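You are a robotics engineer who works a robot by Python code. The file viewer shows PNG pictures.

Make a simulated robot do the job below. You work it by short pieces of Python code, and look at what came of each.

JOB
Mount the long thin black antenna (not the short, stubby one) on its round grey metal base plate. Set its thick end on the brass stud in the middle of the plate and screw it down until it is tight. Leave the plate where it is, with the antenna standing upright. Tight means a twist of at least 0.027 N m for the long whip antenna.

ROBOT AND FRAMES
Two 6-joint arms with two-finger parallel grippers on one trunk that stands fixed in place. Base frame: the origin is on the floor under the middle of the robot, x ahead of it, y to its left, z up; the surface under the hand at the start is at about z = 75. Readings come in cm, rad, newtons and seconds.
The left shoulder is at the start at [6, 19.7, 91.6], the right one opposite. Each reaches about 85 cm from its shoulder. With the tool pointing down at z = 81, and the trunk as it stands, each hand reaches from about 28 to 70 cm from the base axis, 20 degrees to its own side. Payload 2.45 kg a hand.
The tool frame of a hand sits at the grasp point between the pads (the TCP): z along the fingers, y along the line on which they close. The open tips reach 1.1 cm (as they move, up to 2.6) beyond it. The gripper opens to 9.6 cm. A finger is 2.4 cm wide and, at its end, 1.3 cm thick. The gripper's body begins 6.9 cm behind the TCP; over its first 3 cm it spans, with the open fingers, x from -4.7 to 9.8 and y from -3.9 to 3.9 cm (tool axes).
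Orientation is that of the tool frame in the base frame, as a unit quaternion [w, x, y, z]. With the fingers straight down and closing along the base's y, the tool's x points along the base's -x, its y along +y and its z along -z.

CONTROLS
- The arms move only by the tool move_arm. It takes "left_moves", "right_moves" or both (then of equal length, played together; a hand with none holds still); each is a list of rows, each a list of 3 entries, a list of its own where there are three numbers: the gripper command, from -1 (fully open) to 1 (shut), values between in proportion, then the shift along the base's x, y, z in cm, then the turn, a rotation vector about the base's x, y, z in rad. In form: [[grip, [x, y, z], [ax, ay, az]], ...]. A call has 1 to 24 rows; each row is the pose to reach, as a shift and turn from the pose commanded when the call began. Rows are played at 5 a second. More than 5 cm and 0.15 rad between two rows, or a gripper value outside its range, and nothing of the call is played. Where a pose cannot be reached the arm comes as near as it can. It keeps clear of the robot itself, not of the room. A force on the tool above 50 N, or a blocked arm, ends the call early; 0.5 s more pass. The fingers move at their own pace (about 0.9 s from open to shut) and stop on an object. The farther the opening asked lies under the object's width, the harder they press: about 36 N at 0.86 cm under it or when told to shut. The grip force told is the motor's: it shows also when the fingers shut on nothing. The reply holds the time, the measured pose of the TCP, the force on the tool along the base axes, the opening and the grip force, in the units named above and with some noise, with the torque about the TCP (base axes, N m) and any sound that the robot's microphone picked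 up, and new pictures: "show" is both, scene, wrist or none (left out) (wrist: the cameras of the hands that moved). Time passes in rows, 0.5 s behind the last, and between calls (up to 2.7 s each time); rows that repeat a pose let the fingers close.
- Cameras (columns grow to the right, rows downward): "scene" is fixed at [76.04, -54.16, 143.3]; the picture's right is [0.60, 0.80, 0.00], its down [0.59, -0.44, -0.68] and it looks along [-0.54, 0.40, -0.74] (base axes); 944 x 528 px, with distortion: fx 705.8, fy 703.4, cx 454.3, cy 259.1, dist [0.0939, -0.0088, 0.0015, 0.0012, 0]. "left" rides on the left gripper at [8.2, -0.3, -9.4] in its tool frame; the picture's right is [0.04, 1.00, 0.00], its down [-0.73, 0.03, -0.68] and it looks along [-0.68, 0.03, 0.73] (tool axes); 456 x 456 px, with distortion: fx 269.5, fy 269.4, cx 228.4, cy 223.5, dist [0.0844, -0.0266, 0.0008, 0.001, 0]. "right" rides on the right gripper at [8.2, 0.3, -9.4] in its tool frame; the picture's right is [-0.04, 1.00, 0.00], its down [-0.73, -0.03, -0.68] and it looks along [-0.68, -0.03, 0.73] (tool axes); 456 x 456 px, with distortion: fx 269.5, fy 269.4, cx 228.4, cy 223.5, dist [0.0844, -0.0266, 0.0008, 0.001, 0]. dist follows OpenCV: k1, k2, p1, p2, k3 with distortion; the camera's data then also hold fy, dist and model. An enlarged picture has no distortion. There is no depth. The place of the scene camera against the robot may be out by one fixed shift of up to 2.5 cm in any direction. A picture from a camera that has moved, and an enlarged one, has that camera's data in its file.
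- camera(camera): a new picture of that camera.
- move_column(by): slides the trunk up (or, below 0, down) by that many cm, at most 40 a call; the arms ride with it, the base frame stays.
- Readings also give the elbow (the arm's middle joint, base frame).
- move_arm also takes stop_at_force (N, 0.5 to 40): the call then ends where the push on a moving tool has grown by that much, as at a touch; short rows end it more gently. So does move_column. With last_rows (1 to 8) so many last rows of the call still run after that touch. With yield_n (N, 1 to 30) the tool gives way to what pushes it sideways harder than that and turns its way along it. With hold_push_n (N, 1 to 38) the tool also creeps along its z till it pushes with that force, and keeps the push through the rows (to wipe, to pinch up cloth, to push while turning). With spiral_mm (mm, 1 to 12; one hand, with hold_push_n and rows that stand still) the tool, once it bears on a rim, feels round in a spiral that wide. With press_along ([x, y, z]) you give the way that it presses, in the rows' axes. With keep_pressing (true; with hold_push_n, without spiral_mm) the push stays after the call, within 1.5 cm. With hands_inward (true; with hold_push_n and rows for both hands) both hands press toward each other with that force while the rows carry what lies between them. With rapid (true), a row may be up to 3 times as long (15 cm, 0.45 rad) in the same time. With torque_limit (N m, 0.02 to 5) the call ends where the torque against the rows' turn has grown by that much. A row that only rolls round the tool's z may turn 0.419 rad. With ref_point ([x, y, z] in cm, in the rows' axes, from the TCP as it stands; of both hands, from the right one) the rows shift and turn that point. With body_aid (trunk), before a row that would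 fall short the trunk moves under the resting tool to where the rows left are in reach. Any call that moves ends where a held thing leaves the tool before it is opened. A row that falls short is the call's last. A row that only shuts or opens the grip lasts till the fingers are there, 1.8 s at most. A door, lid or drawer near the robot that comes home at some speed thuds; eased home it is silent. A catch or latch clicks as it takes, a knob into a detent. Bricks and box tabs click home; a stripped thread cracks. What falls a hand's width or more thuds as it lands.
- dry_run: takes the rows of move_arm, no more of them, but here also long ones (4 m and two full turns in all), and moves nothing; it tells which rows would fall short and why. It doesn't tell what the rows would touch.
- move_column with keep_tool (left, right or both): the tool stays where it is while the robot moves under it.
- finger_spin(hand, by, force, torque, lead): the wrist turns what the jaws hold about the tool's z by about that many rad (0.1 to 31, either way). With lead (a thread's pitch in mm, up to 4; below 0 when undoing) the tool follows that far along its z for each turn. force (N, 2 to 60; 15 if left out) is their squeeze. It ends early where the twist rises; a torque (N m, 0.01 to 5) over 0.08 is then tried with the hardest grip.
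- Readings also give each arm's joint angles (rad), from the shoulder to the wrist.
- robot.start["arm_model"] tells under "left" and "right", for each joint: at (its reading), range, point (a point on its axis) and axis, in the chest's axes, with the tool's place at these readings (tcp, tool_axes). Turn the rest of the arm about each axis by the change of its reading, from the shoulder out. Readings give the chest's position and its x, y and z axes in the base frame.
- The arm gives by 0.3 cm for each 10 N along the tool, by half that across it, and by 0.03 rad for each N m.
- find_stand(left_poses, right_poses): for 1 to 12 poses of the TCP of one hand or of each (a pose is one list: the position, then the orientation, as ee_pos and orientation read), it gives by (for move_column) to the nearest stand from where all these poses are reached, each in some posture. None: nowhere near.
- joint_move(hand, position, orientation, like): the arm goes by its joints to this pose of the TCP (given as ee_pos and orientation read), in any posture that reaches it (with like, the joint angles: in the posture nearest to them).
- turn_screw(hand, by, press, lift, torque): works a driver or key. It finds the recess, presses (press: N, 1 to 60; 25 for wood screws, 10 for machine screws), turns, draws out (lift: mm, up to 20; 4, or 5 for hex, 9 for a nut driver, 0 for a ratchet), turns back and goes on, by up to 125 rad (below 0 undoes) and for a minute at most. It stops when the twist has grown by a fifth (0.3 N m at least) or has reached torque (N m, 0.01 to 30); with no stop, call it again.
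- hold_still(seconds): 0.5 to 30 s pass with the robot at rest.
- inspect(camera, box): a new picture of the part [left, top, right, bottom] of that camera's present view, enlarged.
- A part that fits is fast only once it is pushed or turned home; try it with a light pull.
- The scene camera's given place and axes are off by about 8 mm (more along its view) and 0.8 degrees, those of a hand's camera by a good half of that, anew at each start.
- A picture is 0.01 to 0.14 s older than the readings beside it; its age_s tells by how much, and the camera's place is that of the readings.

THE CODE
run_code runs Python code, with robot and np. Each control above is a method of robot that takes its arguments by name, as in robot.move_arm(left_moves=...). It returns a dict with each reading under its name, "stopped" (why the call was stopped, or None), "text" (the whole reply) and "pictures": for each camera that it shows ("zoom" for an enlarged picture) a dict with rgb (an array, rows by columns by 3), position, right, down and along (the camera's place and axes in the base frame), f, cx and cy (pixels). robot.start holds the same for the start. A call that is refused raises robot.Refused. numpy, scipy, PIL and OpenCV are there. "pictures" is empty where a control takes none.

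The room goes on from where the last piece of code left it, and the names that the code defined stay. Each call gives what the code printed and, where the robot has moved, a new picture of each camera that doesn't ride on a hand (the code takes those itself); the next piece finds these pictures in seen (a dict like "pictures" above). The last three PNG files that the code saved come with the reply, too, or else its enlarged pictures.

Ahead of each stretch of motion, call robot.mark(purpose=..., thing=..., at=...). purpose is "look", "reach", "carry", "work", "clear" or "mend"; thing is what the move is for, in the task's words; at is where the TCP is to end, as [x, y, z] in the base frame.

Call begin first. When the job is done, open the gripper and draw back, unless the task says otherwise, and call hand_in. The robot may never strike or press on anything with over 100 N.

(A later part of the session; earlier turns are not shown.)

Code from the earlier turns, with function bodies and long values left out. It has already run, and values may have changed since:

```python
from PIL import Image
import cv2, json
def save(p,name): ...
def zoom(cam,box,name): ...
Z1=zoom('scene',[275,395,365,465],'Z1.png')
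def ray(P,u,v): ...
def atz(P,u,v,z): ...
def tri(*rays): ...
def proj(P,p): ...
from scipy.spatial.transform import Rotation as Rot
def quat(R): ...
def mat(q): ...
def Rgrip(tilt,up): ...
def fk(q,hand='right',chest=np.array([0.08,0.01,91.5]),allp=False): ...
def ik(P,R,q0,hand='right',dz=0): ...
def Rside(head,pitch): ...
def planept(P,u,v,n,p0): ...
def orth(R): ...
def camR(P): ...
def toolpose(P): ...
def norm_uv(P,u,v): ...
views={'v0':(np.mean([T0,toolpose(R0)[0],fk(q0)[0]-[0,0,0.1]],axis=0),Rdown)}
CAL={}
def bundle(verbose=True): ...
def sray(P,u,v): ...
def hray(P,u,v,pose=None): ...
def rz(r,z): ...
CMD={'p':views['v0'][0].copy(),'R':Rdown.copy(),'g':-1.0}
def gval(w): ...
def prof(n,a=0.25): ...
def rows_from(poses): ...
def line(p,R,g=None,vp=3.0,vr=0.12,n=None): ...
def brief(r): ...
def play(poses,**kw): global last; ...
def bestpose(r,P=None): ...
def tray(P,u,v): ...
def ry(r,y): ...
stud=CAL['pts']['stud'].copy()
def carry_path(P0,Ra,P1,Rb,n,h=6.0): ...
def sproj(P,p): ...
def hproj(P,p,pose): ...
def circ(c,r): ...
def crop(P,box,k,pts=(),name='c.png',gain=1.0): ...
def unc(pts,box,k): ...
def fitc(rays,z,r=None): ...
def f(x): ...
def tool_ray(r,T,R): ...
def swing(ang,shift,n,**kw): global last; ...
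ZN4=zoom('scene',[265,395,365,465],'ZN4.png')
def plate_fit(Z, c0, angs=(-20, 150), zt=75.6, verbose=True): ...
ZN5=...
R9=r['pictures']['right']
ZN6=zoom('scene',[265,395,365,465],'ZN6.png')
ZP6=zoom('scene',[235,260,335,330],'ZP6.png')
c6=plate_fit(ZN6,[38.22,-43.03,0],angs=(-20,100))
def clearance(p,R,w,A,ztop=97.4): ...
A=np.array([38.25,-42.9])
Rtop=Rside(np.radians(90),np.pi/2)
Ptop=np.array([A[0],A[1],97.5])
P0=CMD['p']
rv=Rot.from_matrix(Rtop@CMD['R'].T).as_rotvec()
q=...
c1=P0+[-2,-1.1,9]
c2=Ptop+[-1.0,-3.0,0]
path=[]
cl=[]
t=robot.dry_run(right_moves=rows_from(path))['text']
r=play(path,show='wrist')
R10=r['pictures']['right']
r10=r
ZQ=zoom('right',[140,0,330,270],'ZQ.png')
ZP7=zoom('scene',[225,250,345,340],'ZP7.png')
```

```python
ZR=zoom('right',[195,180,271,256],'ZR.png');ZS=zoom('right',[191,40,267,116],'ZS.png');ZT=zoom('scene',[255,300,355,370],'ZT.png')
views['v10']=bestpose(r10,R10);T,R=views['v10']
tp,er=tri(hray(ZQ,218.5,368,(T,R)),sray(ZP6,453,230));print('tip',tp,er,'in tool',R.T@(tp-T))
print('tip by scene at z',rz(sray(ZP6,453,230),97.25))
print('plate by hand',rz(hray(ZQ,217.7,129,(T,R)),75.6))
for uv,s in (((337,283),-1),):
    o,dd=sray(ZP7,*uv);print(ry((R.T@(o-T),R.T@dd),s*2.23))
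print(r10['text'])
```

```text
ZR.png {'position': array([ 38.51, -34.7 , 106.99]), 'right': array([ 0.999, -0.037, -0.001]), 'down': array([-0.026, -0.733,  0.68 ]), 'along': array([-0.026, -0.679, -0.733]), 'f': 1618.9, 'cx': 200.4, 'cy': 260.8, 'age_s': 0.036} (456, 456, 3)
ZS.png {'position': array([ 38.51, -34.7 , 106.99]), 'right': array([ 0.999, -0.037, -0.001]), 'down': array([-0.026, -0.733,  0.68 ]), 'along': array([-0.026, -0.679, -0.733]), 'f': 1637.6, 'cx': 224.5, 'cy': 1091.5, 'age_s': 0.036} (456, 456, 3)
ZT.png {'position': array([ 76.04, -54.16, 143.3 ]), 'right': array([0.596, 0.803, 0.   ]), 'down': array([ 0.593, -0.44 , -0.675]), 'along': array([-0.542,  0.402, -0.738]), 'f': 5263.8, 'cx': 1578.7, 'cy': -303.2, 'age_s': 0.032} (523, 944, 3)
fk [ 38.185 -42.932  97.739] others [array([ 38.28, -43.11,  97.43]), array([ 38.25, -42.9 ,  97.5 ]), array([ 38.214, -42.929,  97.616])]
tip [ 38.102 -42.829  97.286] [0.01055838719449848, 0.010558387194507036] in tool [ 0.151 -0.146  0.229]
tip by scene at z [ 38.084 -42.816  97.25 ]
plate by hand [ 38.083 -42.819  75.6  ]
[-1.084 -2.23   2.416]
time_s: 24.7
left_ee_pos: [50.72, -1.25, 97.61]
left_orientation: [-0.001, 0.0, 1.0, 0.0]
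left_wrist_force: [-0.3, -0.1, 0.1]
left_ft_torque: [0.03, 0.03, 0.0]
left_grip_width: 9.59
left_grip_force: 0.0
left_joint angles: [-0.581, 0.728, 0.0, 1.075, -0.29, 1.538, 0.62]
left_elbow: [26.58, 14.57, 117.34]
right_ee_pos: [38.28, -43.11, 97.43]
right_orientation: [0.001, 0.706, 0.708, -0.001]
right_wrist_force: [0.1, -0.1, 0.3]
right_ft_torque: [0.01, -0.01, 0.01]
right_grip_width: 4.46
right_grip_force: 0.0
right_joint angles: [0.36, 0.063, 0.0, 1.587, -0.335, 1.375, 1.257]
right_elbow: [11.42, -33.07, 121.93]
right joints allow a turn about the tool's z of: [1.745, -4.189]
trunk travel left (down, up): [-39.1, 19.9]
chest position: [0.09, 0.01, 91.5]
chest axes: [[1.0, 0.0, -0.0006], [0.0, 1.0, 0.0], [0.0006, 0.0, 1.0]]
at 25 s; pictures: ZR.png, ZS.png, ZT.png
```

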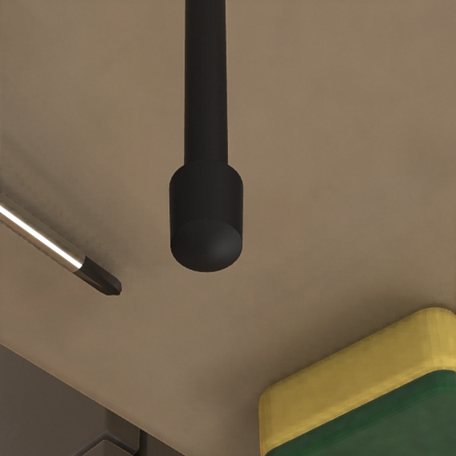

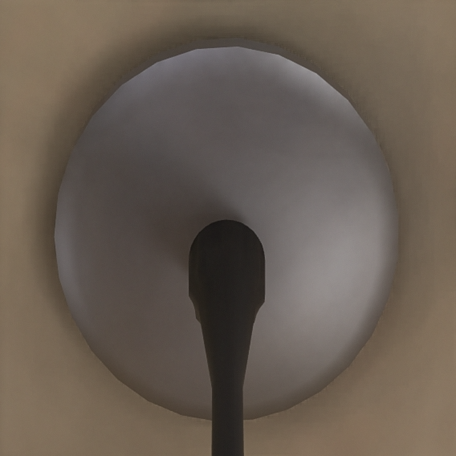

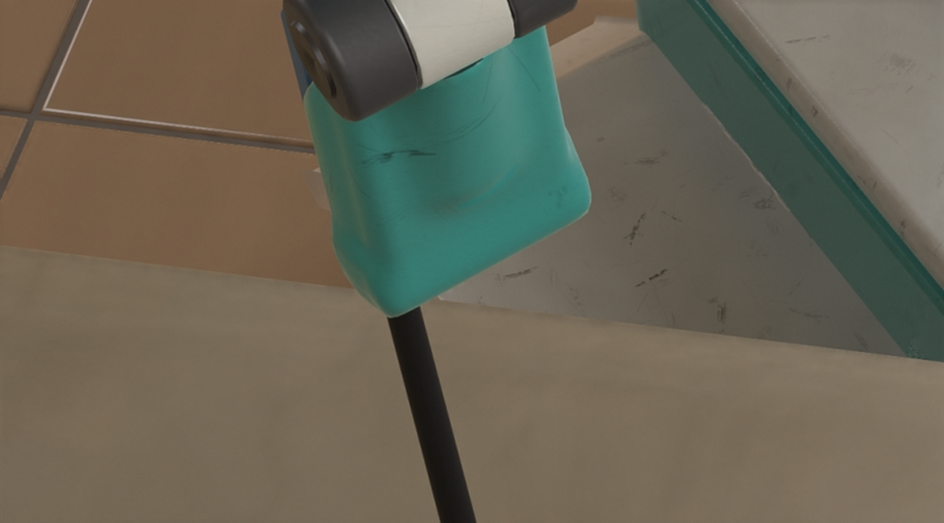

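```python
Pg=CMD['p']+np.array([-0.146,0.12,-1.2])
r=play(line(Pg,Rtop,gval(1.5),n=4),show='wrist');R11=r['pictures']['right'];r11=r
ZR2=zoom('right',[185,165,285,265],'ZR2.png');ZS2=zoom('right',[191,40,267,116],'ZS2.png');ZT2=zoom('scene',[235,270,345,350],'ZT2.png')
```

```text
stopped None | t 25.8 pos [38.1, -42.74, 96.26] F [-0.3, -0.2, 0.2] M [0.01, -0.03, 0.0] w 1.42 gf 0.1 q [0.368, 0.061, 0.0, 1.628, -0.337, 1.335, 1.264] chest [0.09, 0.01, 91.5]
   err pos [-0.004  0.04  -0.04 ] rot [-0.003 -0.     0.001]
ZR2.png {'position': array([ 38.42, -34.61, 105.63]), 'right': array([ 0.999, -0.04 , -0.002]), 'down': array([-0.028, -0.733,  0.679]), 'along': array([-0.029, -0.679, -0.734]), 'f': 1232.4, 'cx': 198.2, 'cy': 266.7, 'age_s': 0.04} (456, 456, 3)
ZS2.png {'position': array([ 38.42, -34.61, 105.63]), 'right': array([ 0.999, -0.04 , -0.002]), 'down': array([-0.028, -0.733,  0.679]), 'along': array([-0.029, -0.679, -0.734]), 'f': 1637.6, 'cx': 224.5, 'cy': 1091.5, 'age_s': 0.04} (456, 456, 3)
ZT2.png {'position': array([ 76.04, -54.16, 143.3 ]), 'right': array([0.596, 0.803, 0.   ]), 'down': array([ 0.593, -0.44 , -0.675]), 'along': array([-0.542,  0.402, -0.738]), 'f': 4610.5, 'cx': 1538.2, 'cy': -70.3, 'age_s': 0.037} (523, 944, 3)
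at 26 s; pictures: scene, ZR2.png, ZS2.png, ZT2.png
```

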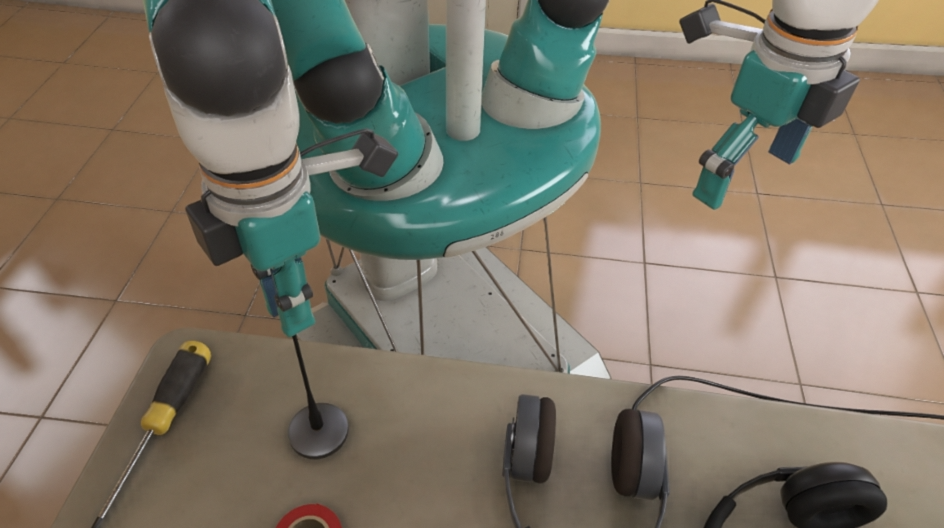

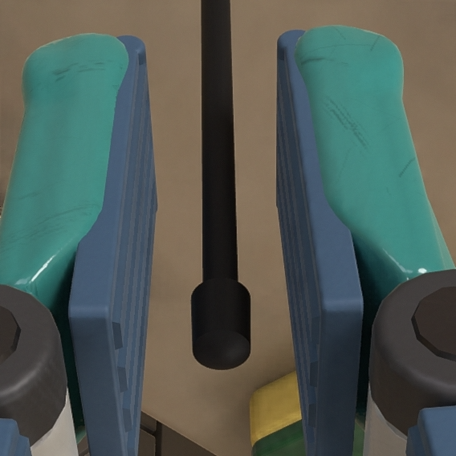

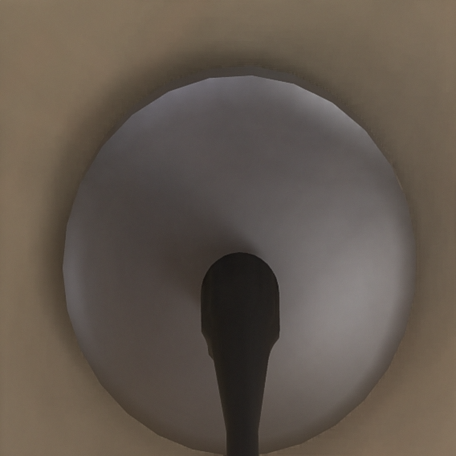

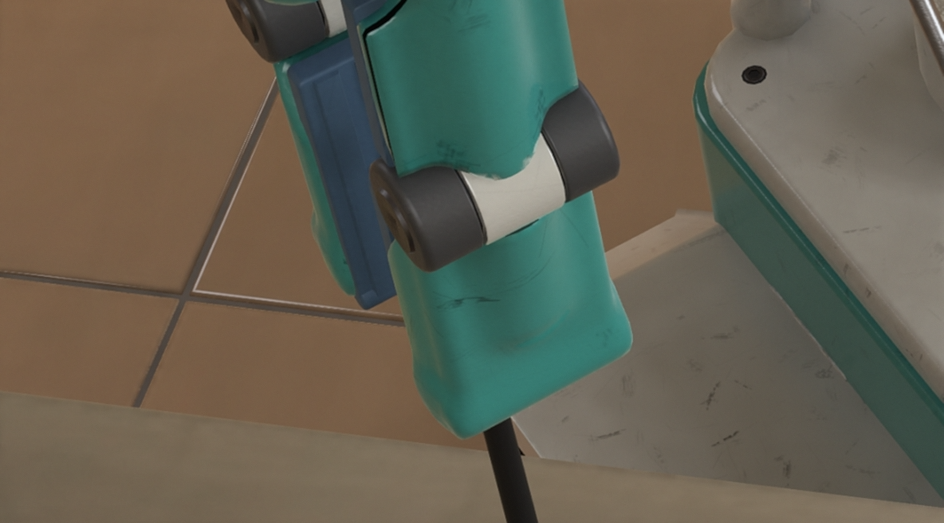

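```python
views['v11']=bestpose(r11,R11);T,R=views['v11']
tp,er=tri(hray(ZR2,221.5,350,(T,R)),sray(ZP6,453,230));off=R.T@(tp-T);print('tip',tp,er,'in tool',off)
ZN7=robot.inspect(camera='scene',box=[265,395,365,465])['pictures']['zoom'];c7=plate_fit(ZN7,c6,angs=(-20,100))
if np.linalg.norm(off[:2])<0.1:
    robot.mark(purpose='work',thing='long thin black antenna',at=[float(a) for a in Pg])
    r=robot.finger_spin(hand='right',by=3.1,force=15,torque=0.04,lead=1.0);print(r['text']);r12=r
    ZN8=zoom('scene',[265,395,365,465],'ZN8.png');c8=plate_fit(ZN8,c7,angs=(-20,100))
    ZR3=zoom('right',[185,165,285,265],'ZR3.png');ZS3=zoom('right',[191,45,267,121],'ZS3.png')
```

```text
fk [ 38.063 -42.785  96.614] others [array([ 38.1 , -42.74,  96.26]), array([ 38.104, -42.78 ,  96.3  ]), array([ 38.093, -42.83 ,  96.249])]
tip [ 38.115 -42.824  97.285] [0.0017862558594364873, 0.0017862558594546902] in tool [-0.042  0.015 -1.015]
[ 38.257 -43.027   2.973] {20: (np.float64(0.6), np.float64(-5.9)), 24: (np.float64(0.8), np.float64(-5.3)), 28: (np.float64(3.6), np.float64(-5.3)), 32: (np.float64(0.7), np.float64(-5.4)), 36: (np.float64(0.3), np.float64(4.2))}
time_s: 35.3
left_ee_pos: [50.72, -1.25, 97.61]
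left_orientation: [-0.001, 0.0, 1.0, 0.0]
left_wrist_force: [0.6, 0.4, -0.3]
left_mean force: [-0.05, 0.09, 0.01]
left_ft_torque: [-0.02, -0.01, 0.02]
left_grip_width: 9.59
left_grip_force: 0.0
left_joint angles: [-0.581, 0.728, 0.0, 1.075, -0.29, 1.538, 0.62]
left_elbow: [26.58, 14.57, 117.34]
right_ee_pos: [38.15, -42.67, 96.18]
right_orientation: [0.002, 0.962, 0.274, -0.001]
right_wrist_force: [-0.7, -0.3, -0.3]
right_mean force: [-0.08, 0.09, 0.11]
right_ft_torque: [0.0, 0.0, -0.03]
right_grip_width: 1.98
right_grip_force: 0.0
right_joint angles: [0.365, 0.059, 0.0, 1.635, -0.339, 1.328, 2.285]
right_elbow: [11.2, -33.3, 121.76]
trunk travel left (down, up): [-39.1, 19.9]
chest position: [0.09, 0.01, 91.5]
chest axes: [[1.0, 0.0, -0.0006], [0.0, 1.0, 0.0001], [0.0006, -0.0001, 1.0]]
fingers rolled: 3.107
strokes: 2
ZN8.png {'position': array([ 76.04, -54.16, 143.3 ]), 'right': array([0.596, 0.803, 0.   ]), 'down': array([ 0.593, -0.44 , -0.675]), 'along': array([-0.542,  0.402, -0.738]), 'f': 5306.9, 'cx': 1509.7, 'cy': -1014.3, 'age_s': 0.042} (523, 944, 3)
[ 38.438 -42.78    2.79 ] {20: (np.float64(2.9), np.float64(4.1)), 24: (np.float64(2.8), np.float64(-2.6)), 28: (np.float64(5.2), np.float64(-4.2)), 32: (np.float64(1.5), np.float64(4.5)), 36: (np.float64(1.4), np.float64(4.0))}
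ZR3.png {'position': array([ 45.29, -38.61, 105.58]), 'right': array([ 0.491, -0.871,  0.004]), 'down': array([-0.64 , -0.359,  0.679]), 'along': array([-0.59 , -0.336, -0.734]), 'f': 1232.4, 'cx': 198.2, 'cy': 266.7, 'age_s': 0.046} (456, 456, 3)
ZS3.png {'position': array([ 45.29, -38.61, 105.58]), 'right': array([ 0.491, -0.871,  0.004]), 'down': array([-0.64 , -0.359,  0.679]), 'along': array([-0.59 , -0.336, -0.734]), 'f': 1637.6, 'cx': 224.5, 'cy': 1063.0, 'age_s': 0.046} (456, 456, 3)
at 35 s; pictures: scene, ZN8.png, ZR3.png, ZS3.png
```

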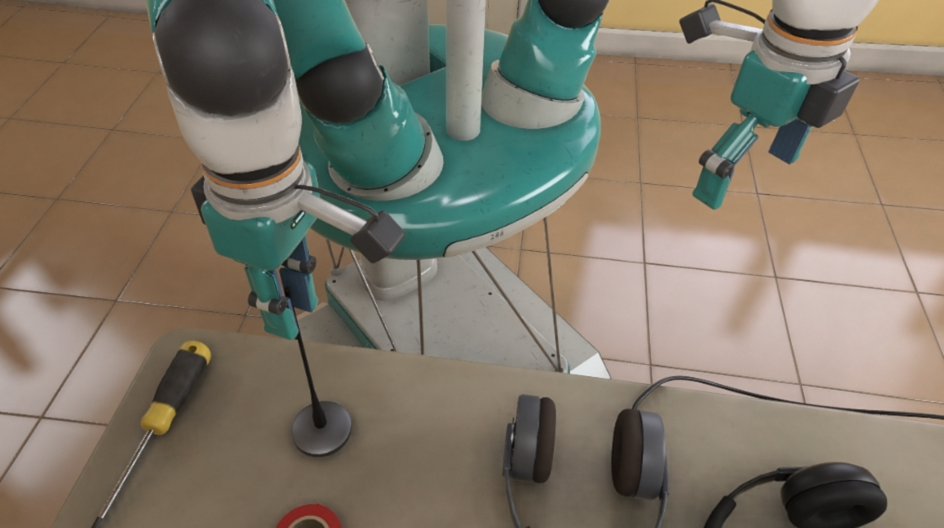

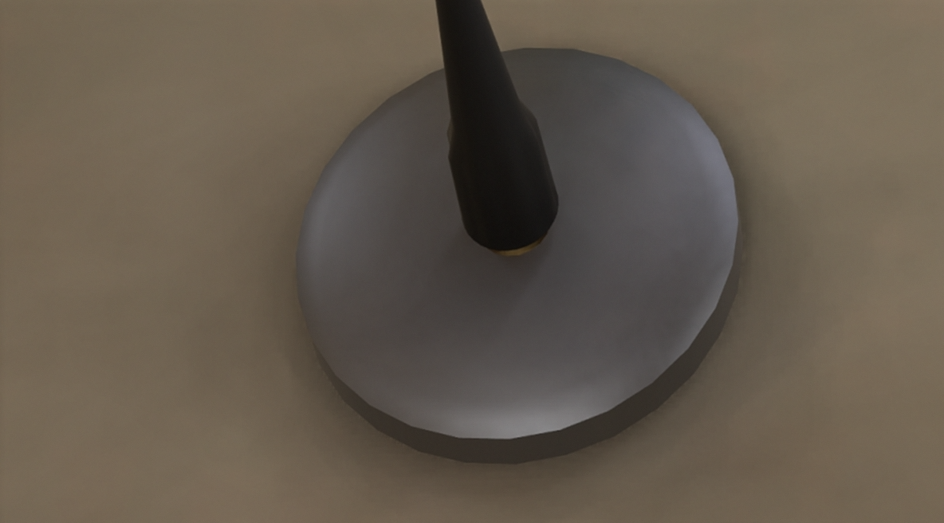

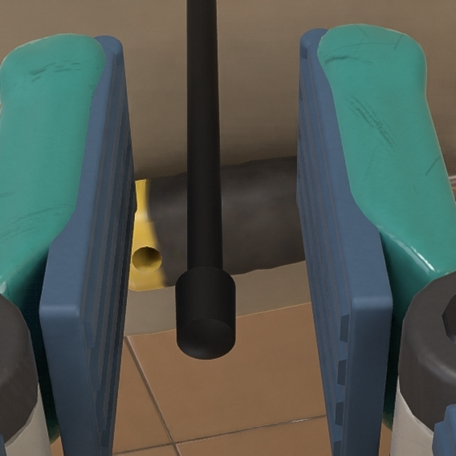

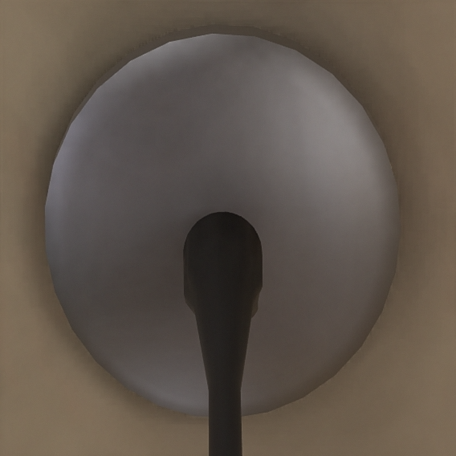

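```python
from scipy.ndimage import map_coordinates
def plate_auto(Z,c0):
    c=np.array(c0[:2],float)
    for i in range(2): c=plate_fit(Z,c,angs=(-20,100),verbose=False)[:2]
    return plate_fit(Z,c,angs=(-20,100))
c8=plate_auto(ZN8,rz(sray(ZN8,517,243),75.6))
def tile(items,name):
    ims=[]
    for Z,c in items:
        u,v=sproj(Z,[c[0],c[1],76.1]);k=4
        M=np.array([[k,0,-(u-60)*k],[0,k,-(v-50)*k]]);im=cv2.warpAffine(Z['rgb'],M,(480,440),flags=cv2.INTER_CUBIC)
        im=np.clip(255*(im/255.)**0.6,0,255).astype(np.uint8)
        for z,col in ((76.4,(0,255,0)),(76.0,(255,0,0))):
            for p in circ([c[0],c[1],z],0.65):
                a=M@np.r_[sproj(Z,p),1];cv2.circle(im,(int(round(a[0])),int(round(a[1]))),1,col,-1)
        ims.append(im)
    Image.fromarray(np.hstack(ims)).save(name)
c4_=plate_auto(ZN4,[38.3,-43.06])
tile([(ZN4,c4_),(ZN7,c7),(ZN8,c8)],'t.png')
def tip_off(Z,u,v,zt): return rz(tray(Z,u,v),zt)
print(tip_off(ZR2,221.5,350,-1.015),tip_off(ZR3,206,339,-1.015))
print(rz(tray(ZS2,240,266),20.67),rz(tray(ZS3,222,225),20.62))
```

```text
[ 38.272 -42.651   2.972] {20: (np.float64(0.5), np.float64(-5.9)), 24: (np.float64(0.8), np.float64(-5.8)), 28: (np.float64(3.8), np.float64(-5.8)), 32: (np.float64(0.8), np.float64(5.5)), 36: (np.float64(0.2), np.float64(3.6))}
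[ 38.299 -43.064   2.982] {20: (np.float64(0.6), np.float64(-3.5)), 24: (np.float64(0.8), np.float64(-3.8)), 28: (np.float64(3.7), np.float64(-3.9)), 32: (np.float64(0.7), np.float64(-4.3)), 36: (np.float64(0.4), np.float64(-5.0))}
[-0.041  0.017 -1.015] [ 0.112 -0.124 -1.015]
[ 0.05   0.051 20.67 ] [ 0.269 -0.243 20.62 ]
at 35 s; pictures: t.png
```

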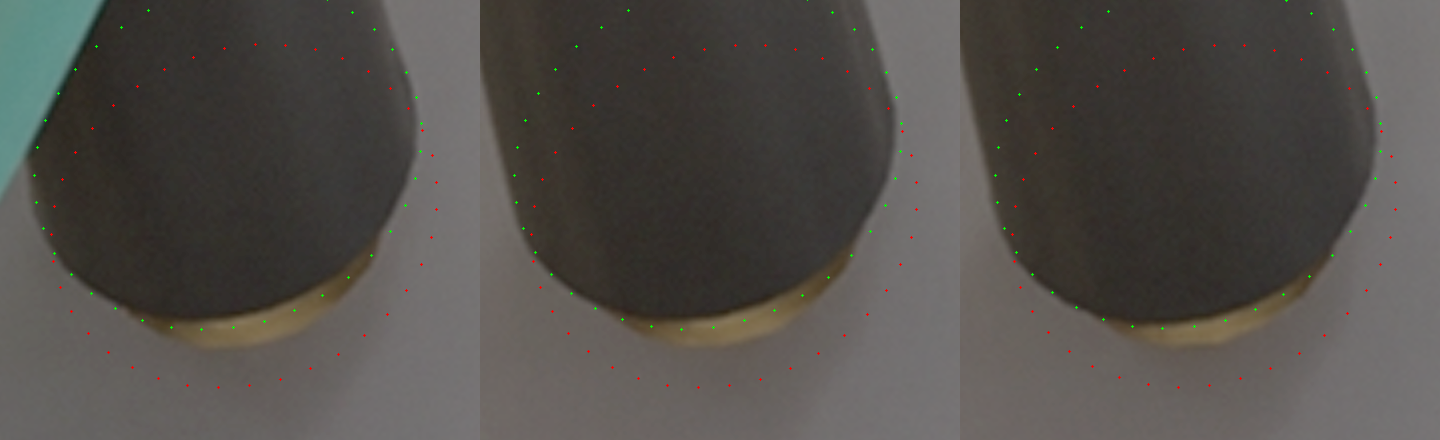

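```python
def spin(by,torque=0.04,force=15,lead=0.7):
    r=robot.finger_spin(hand='right',by=by,force=force,torque=torque,lead=lead)
    print('\n'.join(l for l in r['text'].split('\n') if not l.startswith(('left','chest','trunk'))));return r
r13=spin(6.2)
ZN9=robot.inspect(camera='scene',box=[265,395,365,465])['pictures']['zoom'];save(ZN9,'ZN9.png')
def plate_find(Z):
    u,v=sproj(ZN8,[c8[0],c8[1],75.6]).round().astype(int);tp=ZN8['rgb'][v-120:v+225,u-150:u+235]
    m=cv2.matchTemplate(Z['rgb'],tp,cv2.TM_CCOEFF_NORMED);_,_,_,(a,b)=cv2.minMaxLoc(m)
    return plate_auto(Z,rz(sray(Z,a+150,b+120),75.6))
c9=plate_find(ZN9)
ZR4=zoom('right',[185,165,285,265],'ZR4.png')
tile([(ZN7,c7),(ZN8,c8),(ZN9,c9)],'t.png')
```

```text
time_s: 52.0
right_ee_pos: [38.06, -42.68, 96.23]
right_orientation: [0.004, 0.95, 0.313, -0.002]
right_wrist_force: [0.5, -0.5, 0.4]
right_mean force: [0.22, 0.27, 0.07]
right_ft_torque: [-0.01, -0.03, -0.01]
right_grip_width: 1.91
right_grip_force: 0.1
right_joint angles: [0.363, 0.063, 0.0, 1.635, -0.346, 1.328, 2.206]
right_elbow: [11.37, -32.98, 121.77]
fingers rolled: 6.196
strokes: 3
[ 38.407 -42.671   2.967] {20: (np.float64(0.5), np.float64(5.8)), 24: (np.float64(0.8), np.float64(4.0)), 28: (np.float64(3.9), np.float64(2.8)), 32: (np.float64(0.8), np.float64(2.1)), 36: (np.float64(0.4), np.float64(1.6))}
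ZR4.png {'position': array([ 44.98, -38.07, 105.57]), 'right': array([ 0.562, -0.827,  0.005]), 'down': array([-0.605, -0.407,  0.684]), 'along': array([-0.564, -0.388, -0.729]), 'f': 1232.4, 'cx': 198.2, 'cy': 266.7, 'age_s': 0.048} (456, 456, 3)
at 52 s; pictures: scene, ZN9.png, ZR4.png, t.png
```

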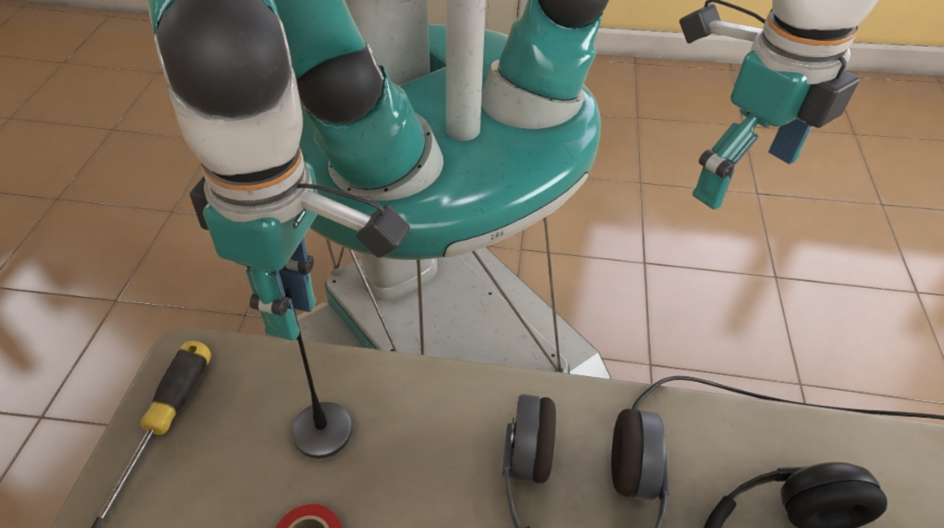

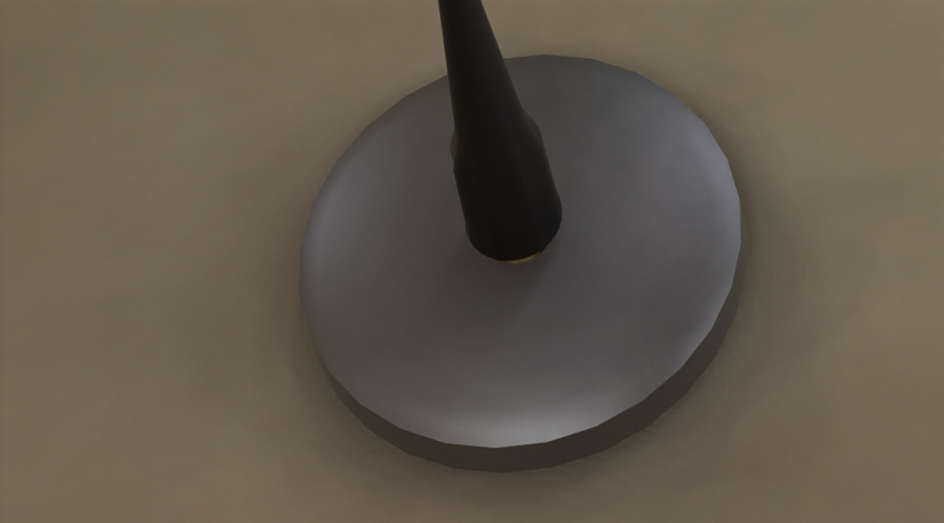

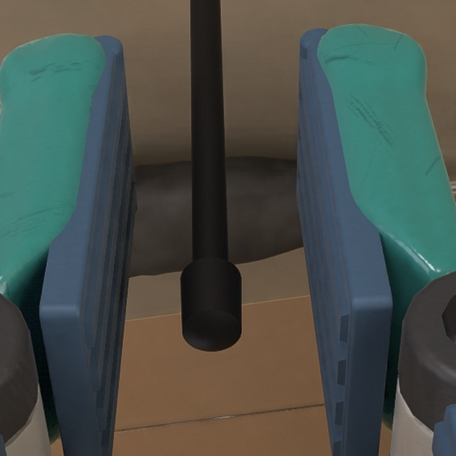

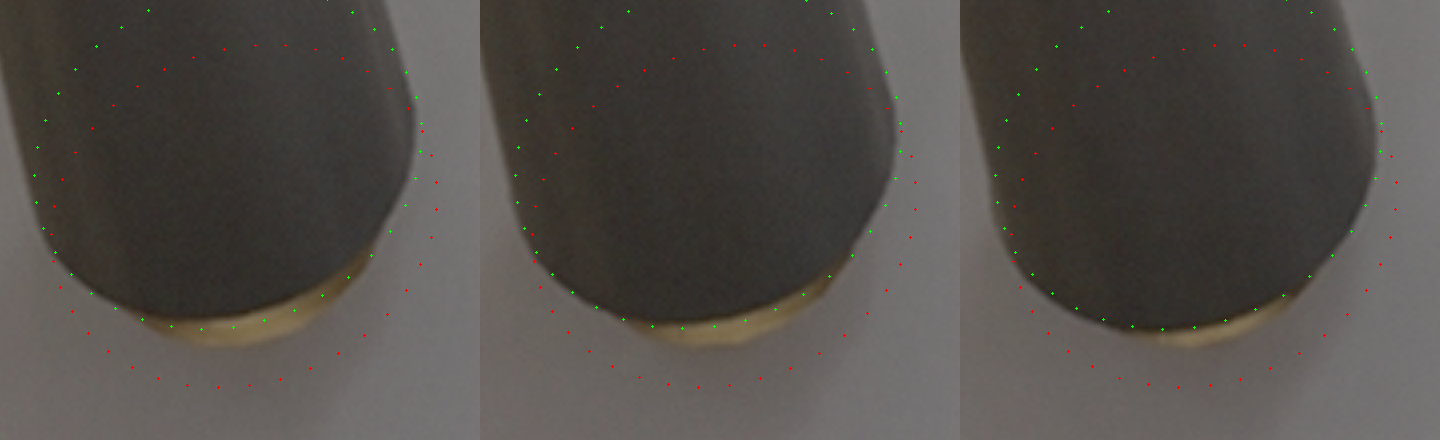

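```python
r14=spin(6.2)
ZN10=robot.inspect(camera='scene',box=[265,395,365,465])['pictures']['zoom'];save(ZN10,'ZN10.png')
c10=plate_find(ZN10)
ZR5=zoom('right',[185,165,285,265],'ZR5.png')
tile([(ZN8,c8),(ZN9,c9),(ZN10,c10)],'t.png')
```

```text
time_s: 75.1
right_ee_pos: [38.07, -42.83, 96.08]
right_orientation: [0.001, 0.637, 0.771, -0.005]
right_wrist_force: [0.0, 0.4, -0.2]
right_mean force: [-0.07, -0.07, -0.65]
right_ft_torque: [0.06, -0.04, 0.0]
right_grip_width: 1.98
right_grip_force: 0.1
right_joint angles: [0.368, 0.059, 0.0, 1.641, -0.346, 1.326, 1.079]
right_elbow: [10.96, -32.85, 122.22]
fingers rolled: 6.196
strokes: 5
[ 38.313 -42.863   2.967] {20: (np.float64(0.4), np.float64(2.3)), 24: (np.float64(0.8), np.float64(0.8)), 28: (np.float64(3.9), np.float64(-0.2)), 32: (np.float64(0.8), np.float64(-1.2)), 36: (np.float64(0.3), np.float64(-1.4))}
ZR5.png {'position': array([ 36.81, -34.59, 105.4 ]), 'right': array([ 0.989,  0.15 , -0.006]), 'down': array([ 0.113, -0.719,  0.686]), 'along': array([ 0.099, -0.679, -0.728]), 'f': 1232.4, 'cx': 198.2, 'cy': 266.7, 'age_s': 0.043} (456, 456, 3)
at 75 s; pictures: scene, ZN10.png, ZR5.png, t.png
```

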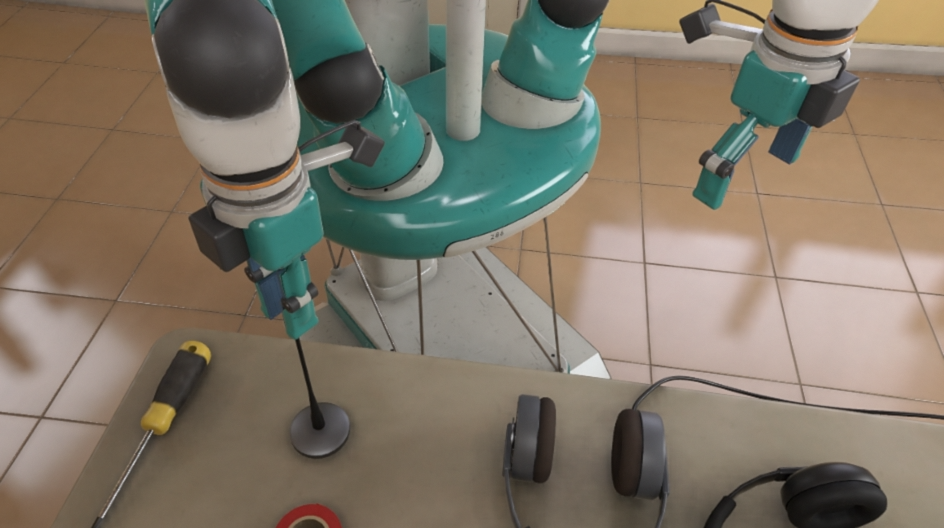

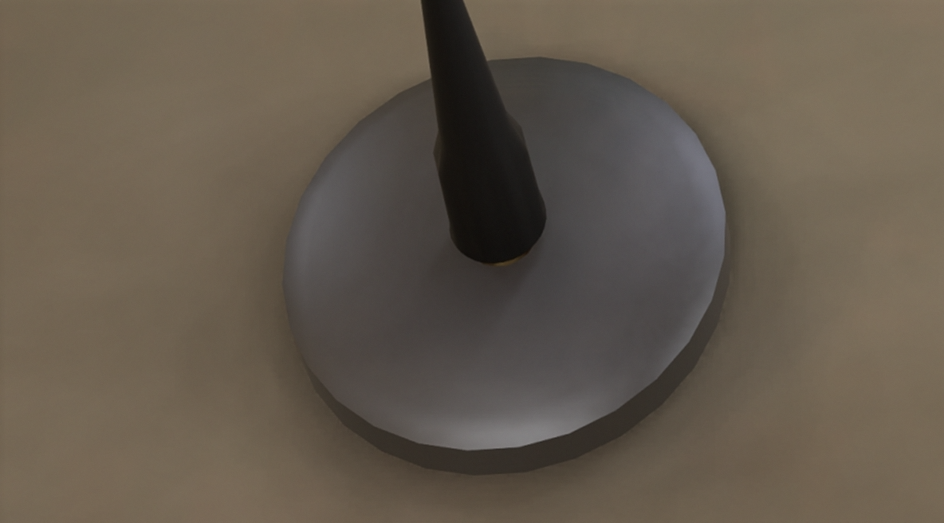

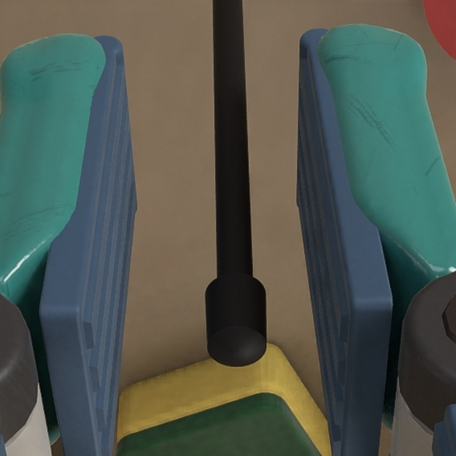

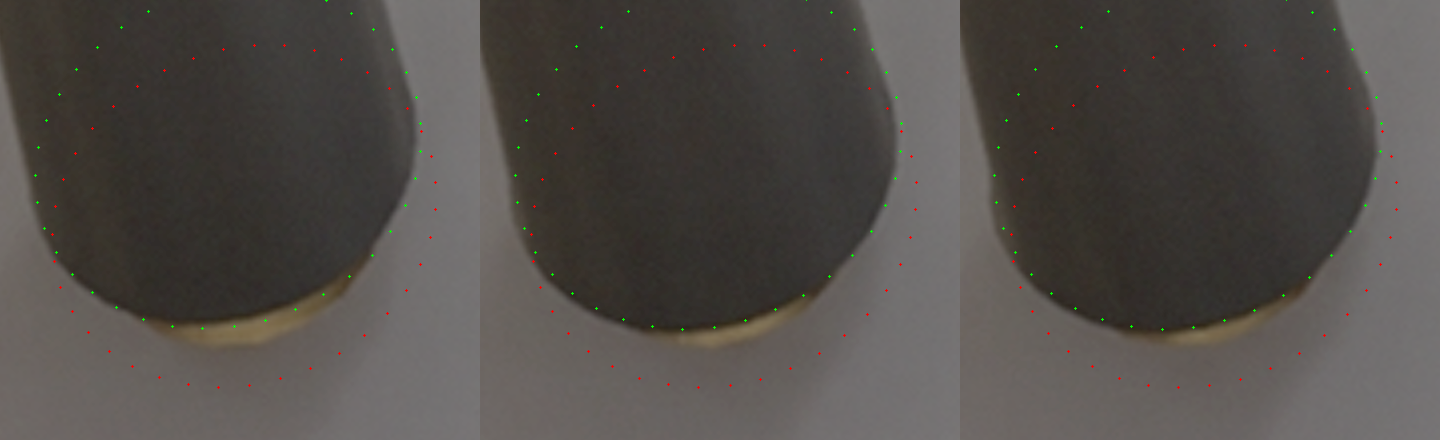

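```python
def end_fit(Z,c,z0=76.4):
    g=cv2.GaussianBlur(Z['rgb'].astype(np.float32).mean(2),(0,0),0.5);pts=[];an=np.radians(np.arange(-95,62,1.0))
    for a in an:
        rr=np.arange(0.5,0.76,0.002)
        uv=np.array([sproj(Z,[c[0]+x*np.cos(a),c[1]+x*np.sin(a),z0]) for x in rr])
        v=map_coordinates(g,[uv[:,1],uv[:,0]],order=3,prefilter=False);i=np.gradient(v).argmax();pts.append(rr[i])
    rr=np.array(pts);dv=np.array([c[0],c[1],z0])-CAL['ps'];k=dv[:2]/-dv[2]
    A=np.c_[np.cos(an)*k[0]+np.sin(an)*k[1],np.cos(an)*-k[1]+np.sin(an)*k[0]]
    s=np.linalg.lstsq(A,rr-0.642,rcond=None)[0];res=rr-0.642-A@s
    sp={n:np.mean((res-res.mean())*np.exp(1j*n*an)) for n in (12,14,16,18,20,24)}
    print('z',round(z0+s[0],3),'lat',round(s[1],3),{n:(round(float(abs(v))*1e3,1),round(float(np.degrees(np.angle(v)))/n,1)) for n,v in sp.items()})
for Z,c in ((ZN4,c4_),(ZN6,c6),(ZN7,c7),(ZN8,c8),(ZN9,c9),(ZN10,c10)): end_fit(Z,c)
print({k:v for k,v in r14.items() if k not in('pictures','text')})
ZS5=zoom('right',[195,45,271,121],'ZS5.png')
```

```text
z 76.411 lat 0.009 {12: (5.4, 9.5), 14: (1.8, 6.2), 16: (1.4, -10.0), 18: (2.6, 8.5), 20: (2.0, 4.7), 24: (1.3, 7.1)}
z 76.415 lat 0.017 {12: (5.1, 8.8), 14: (2.2, 5.1), 16: (0.7, -8.3), 18: (2.7, 8.1), 20: (2.1, 4.4), 24: (0.8, 6.7)}
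z 76.416 lat 0.015 {12: (4.6, 8.5), 14: (1.5, 5.8), 16: (0.9, -10.9), 18: (2.7, 7.5), 20: (1.6, 3.5), 24: (1.4, 5.9)}
z 76.395 lat 0.018 {12: (3.2, 7.8), 14: (1.8, 6.7), 16: (0.9, 7.1), 18: (2.0, 7.1), 20: (1.3, 4.0), 24: (1.2, 5.6)}
z 76.357 lat 0.033 {12: (1.4, 4.5), 14: (1.7, 4.5), 16: (1.4, 3.7), 18: (0.7, 5.2), 20: (1.0, 4.1), 24: (0.3, 2.6)}
z 76.355 lat 0.031 {12: (1.5, 4.8), 14: (2.0, 4.9), 16: (1.5, 3.5), 18: (0.7, 4.1), 20: (0.9, 4.1), 24: (0.7, 2.6)}
{'stopped': None, 'time_s': 75.1, 'left_ee_pos': [50.72, -1.25, 97.61], 'left_orientation': [-0.001, 0.0, 1.0, 0.0], 'left_wrist_force': [0.4, -0.1, -0.7], 'left_mean force': [0.06, -0.1, -0.19], 'left_ft_torque': [0.04, -0.01, 0.01], 'left_grip_width': 9.59, 'left_grip_force': 0.1, 'left_joint angles': [-0.581, 0.728, 0.0, 1.075, -0.29, 1.538, 0.62], 'left_elbow': [26.58, 14.57, 117.34], 'right_ee_pos': [38.07, -42.83, 96.08], 'right_orientation': [0.001, 0.637, 0.771, -0.005], 'right_wrist_force': [0.0, 0.4, -0.2], 'right_mean force': [-0.07, -0.07, -0.65], 'right_ft_torque': [0.06, -0.04, 0.0], 'right_grip_width': 1.98, 'right_grip_force': 0.1, 'right_joint angles': [0.368, 0.059, 0.0, 1.641, -0.346, 1.326, 1.079], 'right_elbow': [10.96, -32.85, 122.22], 'trunk travel left (down, up)': [-39.1, 19.9], 'chest position': [0.09, 0.01, 91.5], 'chest axes': [[1.0, 0.0, -0.0006], [0.0, 1.0, 0.0], [0.0006, 0.0, 1.0]], 'fingers rolled': 6.196, 'strokes': 5}
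ZS5.png {'position': array([ 36.81, -34.59, 105.4 ]), 'right': array([ 0.989,  0.15 , -0.006]), 'down': array([ 0.113, -0.719,  0.686]), 'along': array([ 0.099, -0.679, -0.728]), 'f': 1637.6, 'cx': 200.6, 'cy': 1063.0, 'age_s': 0.043} (456, 456, 3)
at 75 s; pictures: ZS5.png
```

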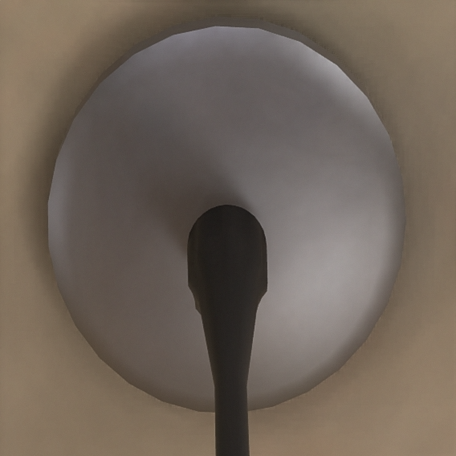

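```python
def tile2(items,name):
    ims=[]
    for Z,c in items:
        u,v=sproj(Z,[c[0],c[1],76.1]);k=3
        M=np.array([[k,0,-(u-80)*k],[0,k,-(v-140)*k]]);im=cv2.warpAffine(cv2.GaussianBlur(Z['rgb'].astype(np.float32),(0,0),0.7),M,(400,570),flags=cv2.INTER_CUBIC)
        ims.append(np.clip(255*np.clip((im-12)/90.,0,1)**0.6,0,255).astype(np.uint8))
    Image.fromarray(np.hstack(ims)).save(name)
tile2([(ZN7,c7),(ZN8,c8),(ZN9,c9),(ZN10,c10)],'t.png')
```

```text
at 75 s; pictures: t.png
```

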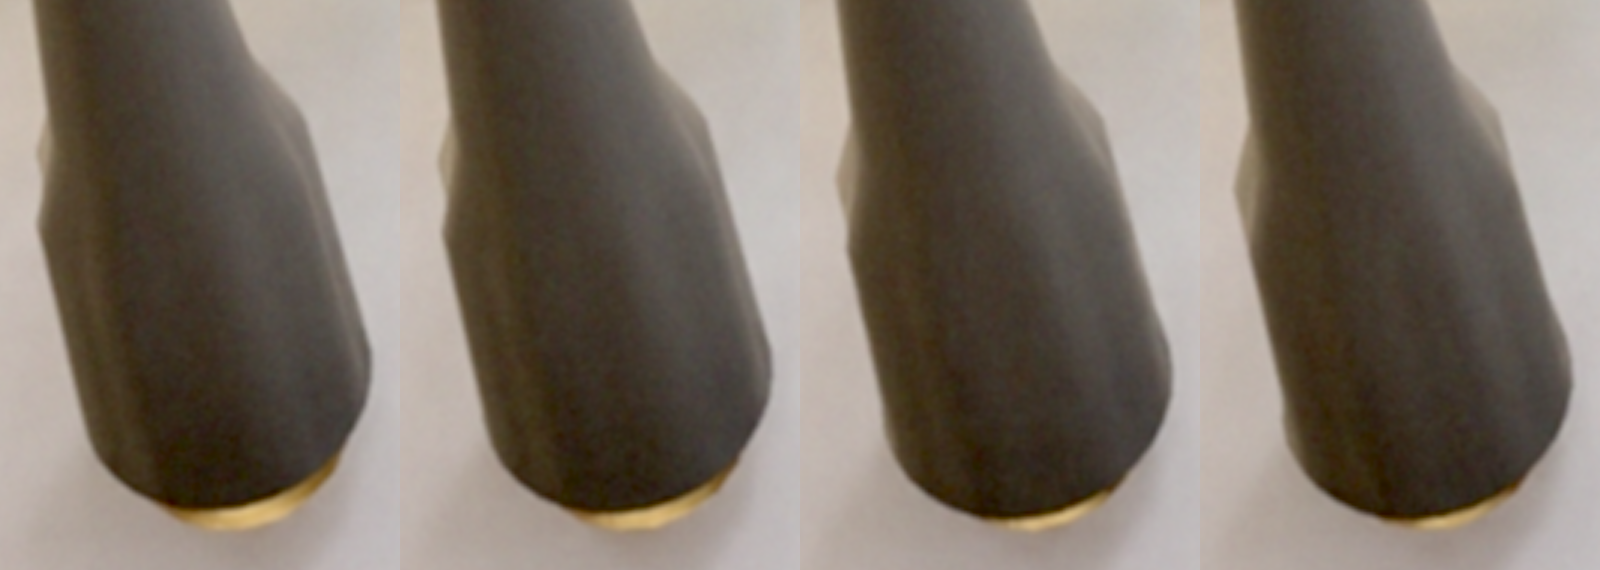

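```python
def top_view(Z,c,n=300):
    xs=np.linspace(-3,3,n);X,Y=np.meshgrid(xs,xs,indexing='ij');rr=np.hypot(X,Y)
    Zs=75.6+0.42*np.clip(1-(rr/2.97)**2,0,1)
    Pw=np.stack([X+c[0],Y+c[1],Zs],-1);C=(Pw-CAL['ps'])@CAL['Rs']
    u=(Z['cx']+Z['f']*C[...,0]/C[...,2]).astype(np.float32);v=(Z['cy']+Z['f']*C[...,1]/C[...,2]).astype(np.float32)
    g=cv2.remap(cv2.GaussianBlur(Z['rgb'].astype(np.float32).mean(2),(0,0),1.0),u,v,cv2.INTER_LINEAR)
    return np.log(g+1),rr
tv=[top_view(Z,c)[0] for Z,c in ((Z1,[38.484,-42.961]),(ZN7,c7),(ZN8,c8),(ZN9,c9),(ZN10,c10))];rr=top_view(Z1,stud)[1]
def show(a,s): return np.where(rr<2.9,np.clip(128+a*s,0,255),0).astype(np.uint8)
hp=[cv2.GaussianBlur(a,(0,0),2)-cv2.GaussianBlur(a,(0,0),12) for a in tv]
df=[cv2.GaussianBlur(a-tv[1],(0,0),2) for a in tv];df=[a-np.median(a[rr<2.8]) for a in df]
Image.fromarray(np.vstack([np.hstack([show(a,3500) for a in hp]),np.hstack([show(a,2500) for a in df])])).save('t.png')
```

```text
at 75 s; pictures: t.png
```

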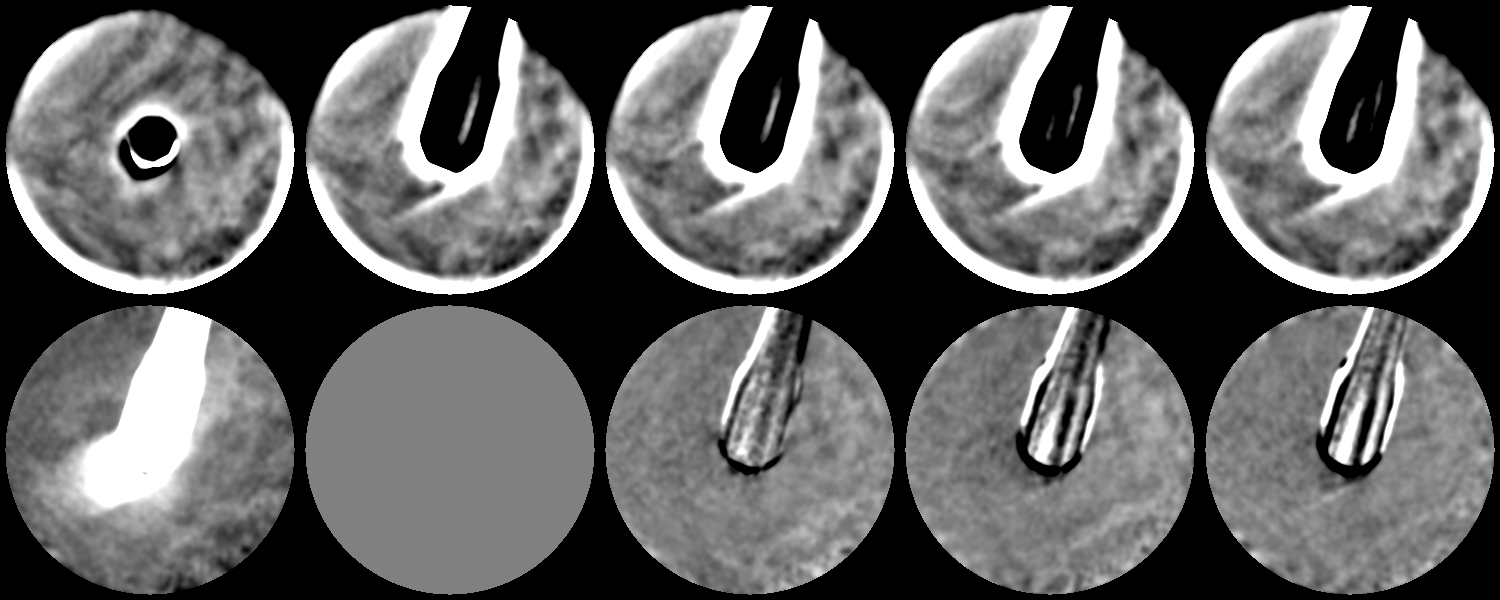

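```python
Rn=orth((mat(r14['right_orientation'])+toolpose(ZR5)[1])/2)
o=tip_off(ZR5,236.5,345,-1.05);print(o,rz(tray(ZS5,226,219),20.5))
dxy=Rn@np.array([o[0],o[1],0]);dxy[2]=0;print(dxy,Rn)
dl=[float(a) for a in dxy]
robot.mark(purpose='work',thing='long thin black antenna',at=[38.2,-42.8,96.0])
rows=[[gval(1.9),dl,[0,0,0]],[1.0,dl,[0,0,0]]]
r=robot.move_arm(right_moves=rows,show='wrist');print('\n'.join(l for l in r['text'].split('\n') if not l.startswith(('left','chest','trunk'))));r15=r
ZN11=robot.inspect(camera='scene',box=[265,395,365,465])['pictures']['zoom'];c11=plate_find(ZN11);end_fit(ZN11,c11)
ZR6=zoom('right',[185,165,285,265],'ZR6.png')
rows=[[1.0,[0,0,0],[0,0,0]]]*2+[[1.0,[0,0,0],[0,0,-0.025*i]] for i in range(1,7)]
r=robot.move_arm(right_moves=rows,hold_push_n=5.0,torque_limit=0.05,show='wrist');print('\n'.join(l for l in r['text'].split('\n') if not l.startswith(('left','chest','trunk'))));r16=r
ZN12=robot.inspect(camera='scene',box=[265,395,365,465])['pictures']['zoom'];c12=plate_find(ZN12);end_fit(ZN12,c12)
tile2([(ZN9,c9),(ZN10,c10),(ZN11,c11),(ZN12,c12)],'t.png')
```

```text
[ 0.058  0.159 -1.05 ] [ 0.374  0.226 20.5  ]
[0.146 0.087 0.   ] [[-0.189  0.982 -0.005]
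 [ 0.982  0.189 -0.01 ]
 [-0.009 -0.006 -1.   ]]
time_s: 76.0
right_ee_pos: [38.11, -42.78, 96.12]
right_orientation: [0.001, 0.637, 0.771, -0.005]
right_wrist_force: [-0.2, 0.5, 0.1]
right_ft_torque: [0.02, 0.01, 0.01]
right_grip_width: 1.28
right_grip_force: 35.2
right_joint angles: [0.365, 0.063, 0.0, 1.637, -0.346, 1.326, 1.082]
right_elbow: [11.22, -33.04, 122.15]
right joints allow a turn about the tool's z of: [1.92, -4.014]
[ 38.303 -42.857   2.967] {20: (np.float64(0.5), np.float64(2.1)), 24: (np.float64(0.8), np.float64(1.1)), 28: (np.float64(4.0), np.float64(-0.1)), 32: (np.float64(0.7), np.float64(-1.2)), 36: (np.float64(0.3), np.float64(-0.9))}
z 76.352 lat 0.034 {12: (2.2, 1.1), 14: (1.4, 2.0), 16: (1.2, 1.7), 18: (0.8, 0.7), 20: (1.0, 0.1), 24: (0.7, -1.8)}
ZR6.png {'position': array([ 36.86, -34.56, 105.33]), 'right': array([ 0.989,  0.15 , -0.007]), 'down': array([ 0.114, -0.72 ,  0.684]), 'along': array([ 0.098, -0.677, -0.729]), 'f': 1232.4, 'cx': 198.2, 'cy': 266.7, 'age_s': 0.047} (456, 456, 3)
time_s: 78.9
right_ee_pos: [38.18, -42.73, 95.95]
right_orientation: [0.0, 0.679, 0.734, -0.006]
right_wrist_force: [0.0, -0.6, 0.2]
right_ft_torque: [0.07, 0.02, 0.02]
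right_grip_width: 1.28
right_grip_force: 35.9
right_joint angles: [0.363, 0.068, 0.0, 1.632, -0.349, 1.332, 1.196]
right_elbow: [11.35, -32.93, 121.81]
right joints allow a turn about the tool's z of: [1.745, -4.189]
stopped in row 8 (right hand): the torque grew by the amount asked; the commanded pose is now the measured one
[ 38.323 -42.911   2.968] {20: (np.float64(0.5), np.float64(2.3)), 24: (np.float64(0.7), np.float64(0.7)), 28: (np.float64(3.7), np.float64(-0.1)), 32: (np.float64(0.7), np.float64(-0.9)), 36: (np.float64(0.2), np.float64(-0.8))}
z 76.355 lat 0.029 {12: (1.6, 3.1), 14: (1.5, 4.0), 16: (1.6, 3.1), 18: (0.9, 3.0), 20: (1.0, 3.3), 24: (0.7, 2.2)}
at 79 s; pictures: scene, ZR6.png, t.png
```

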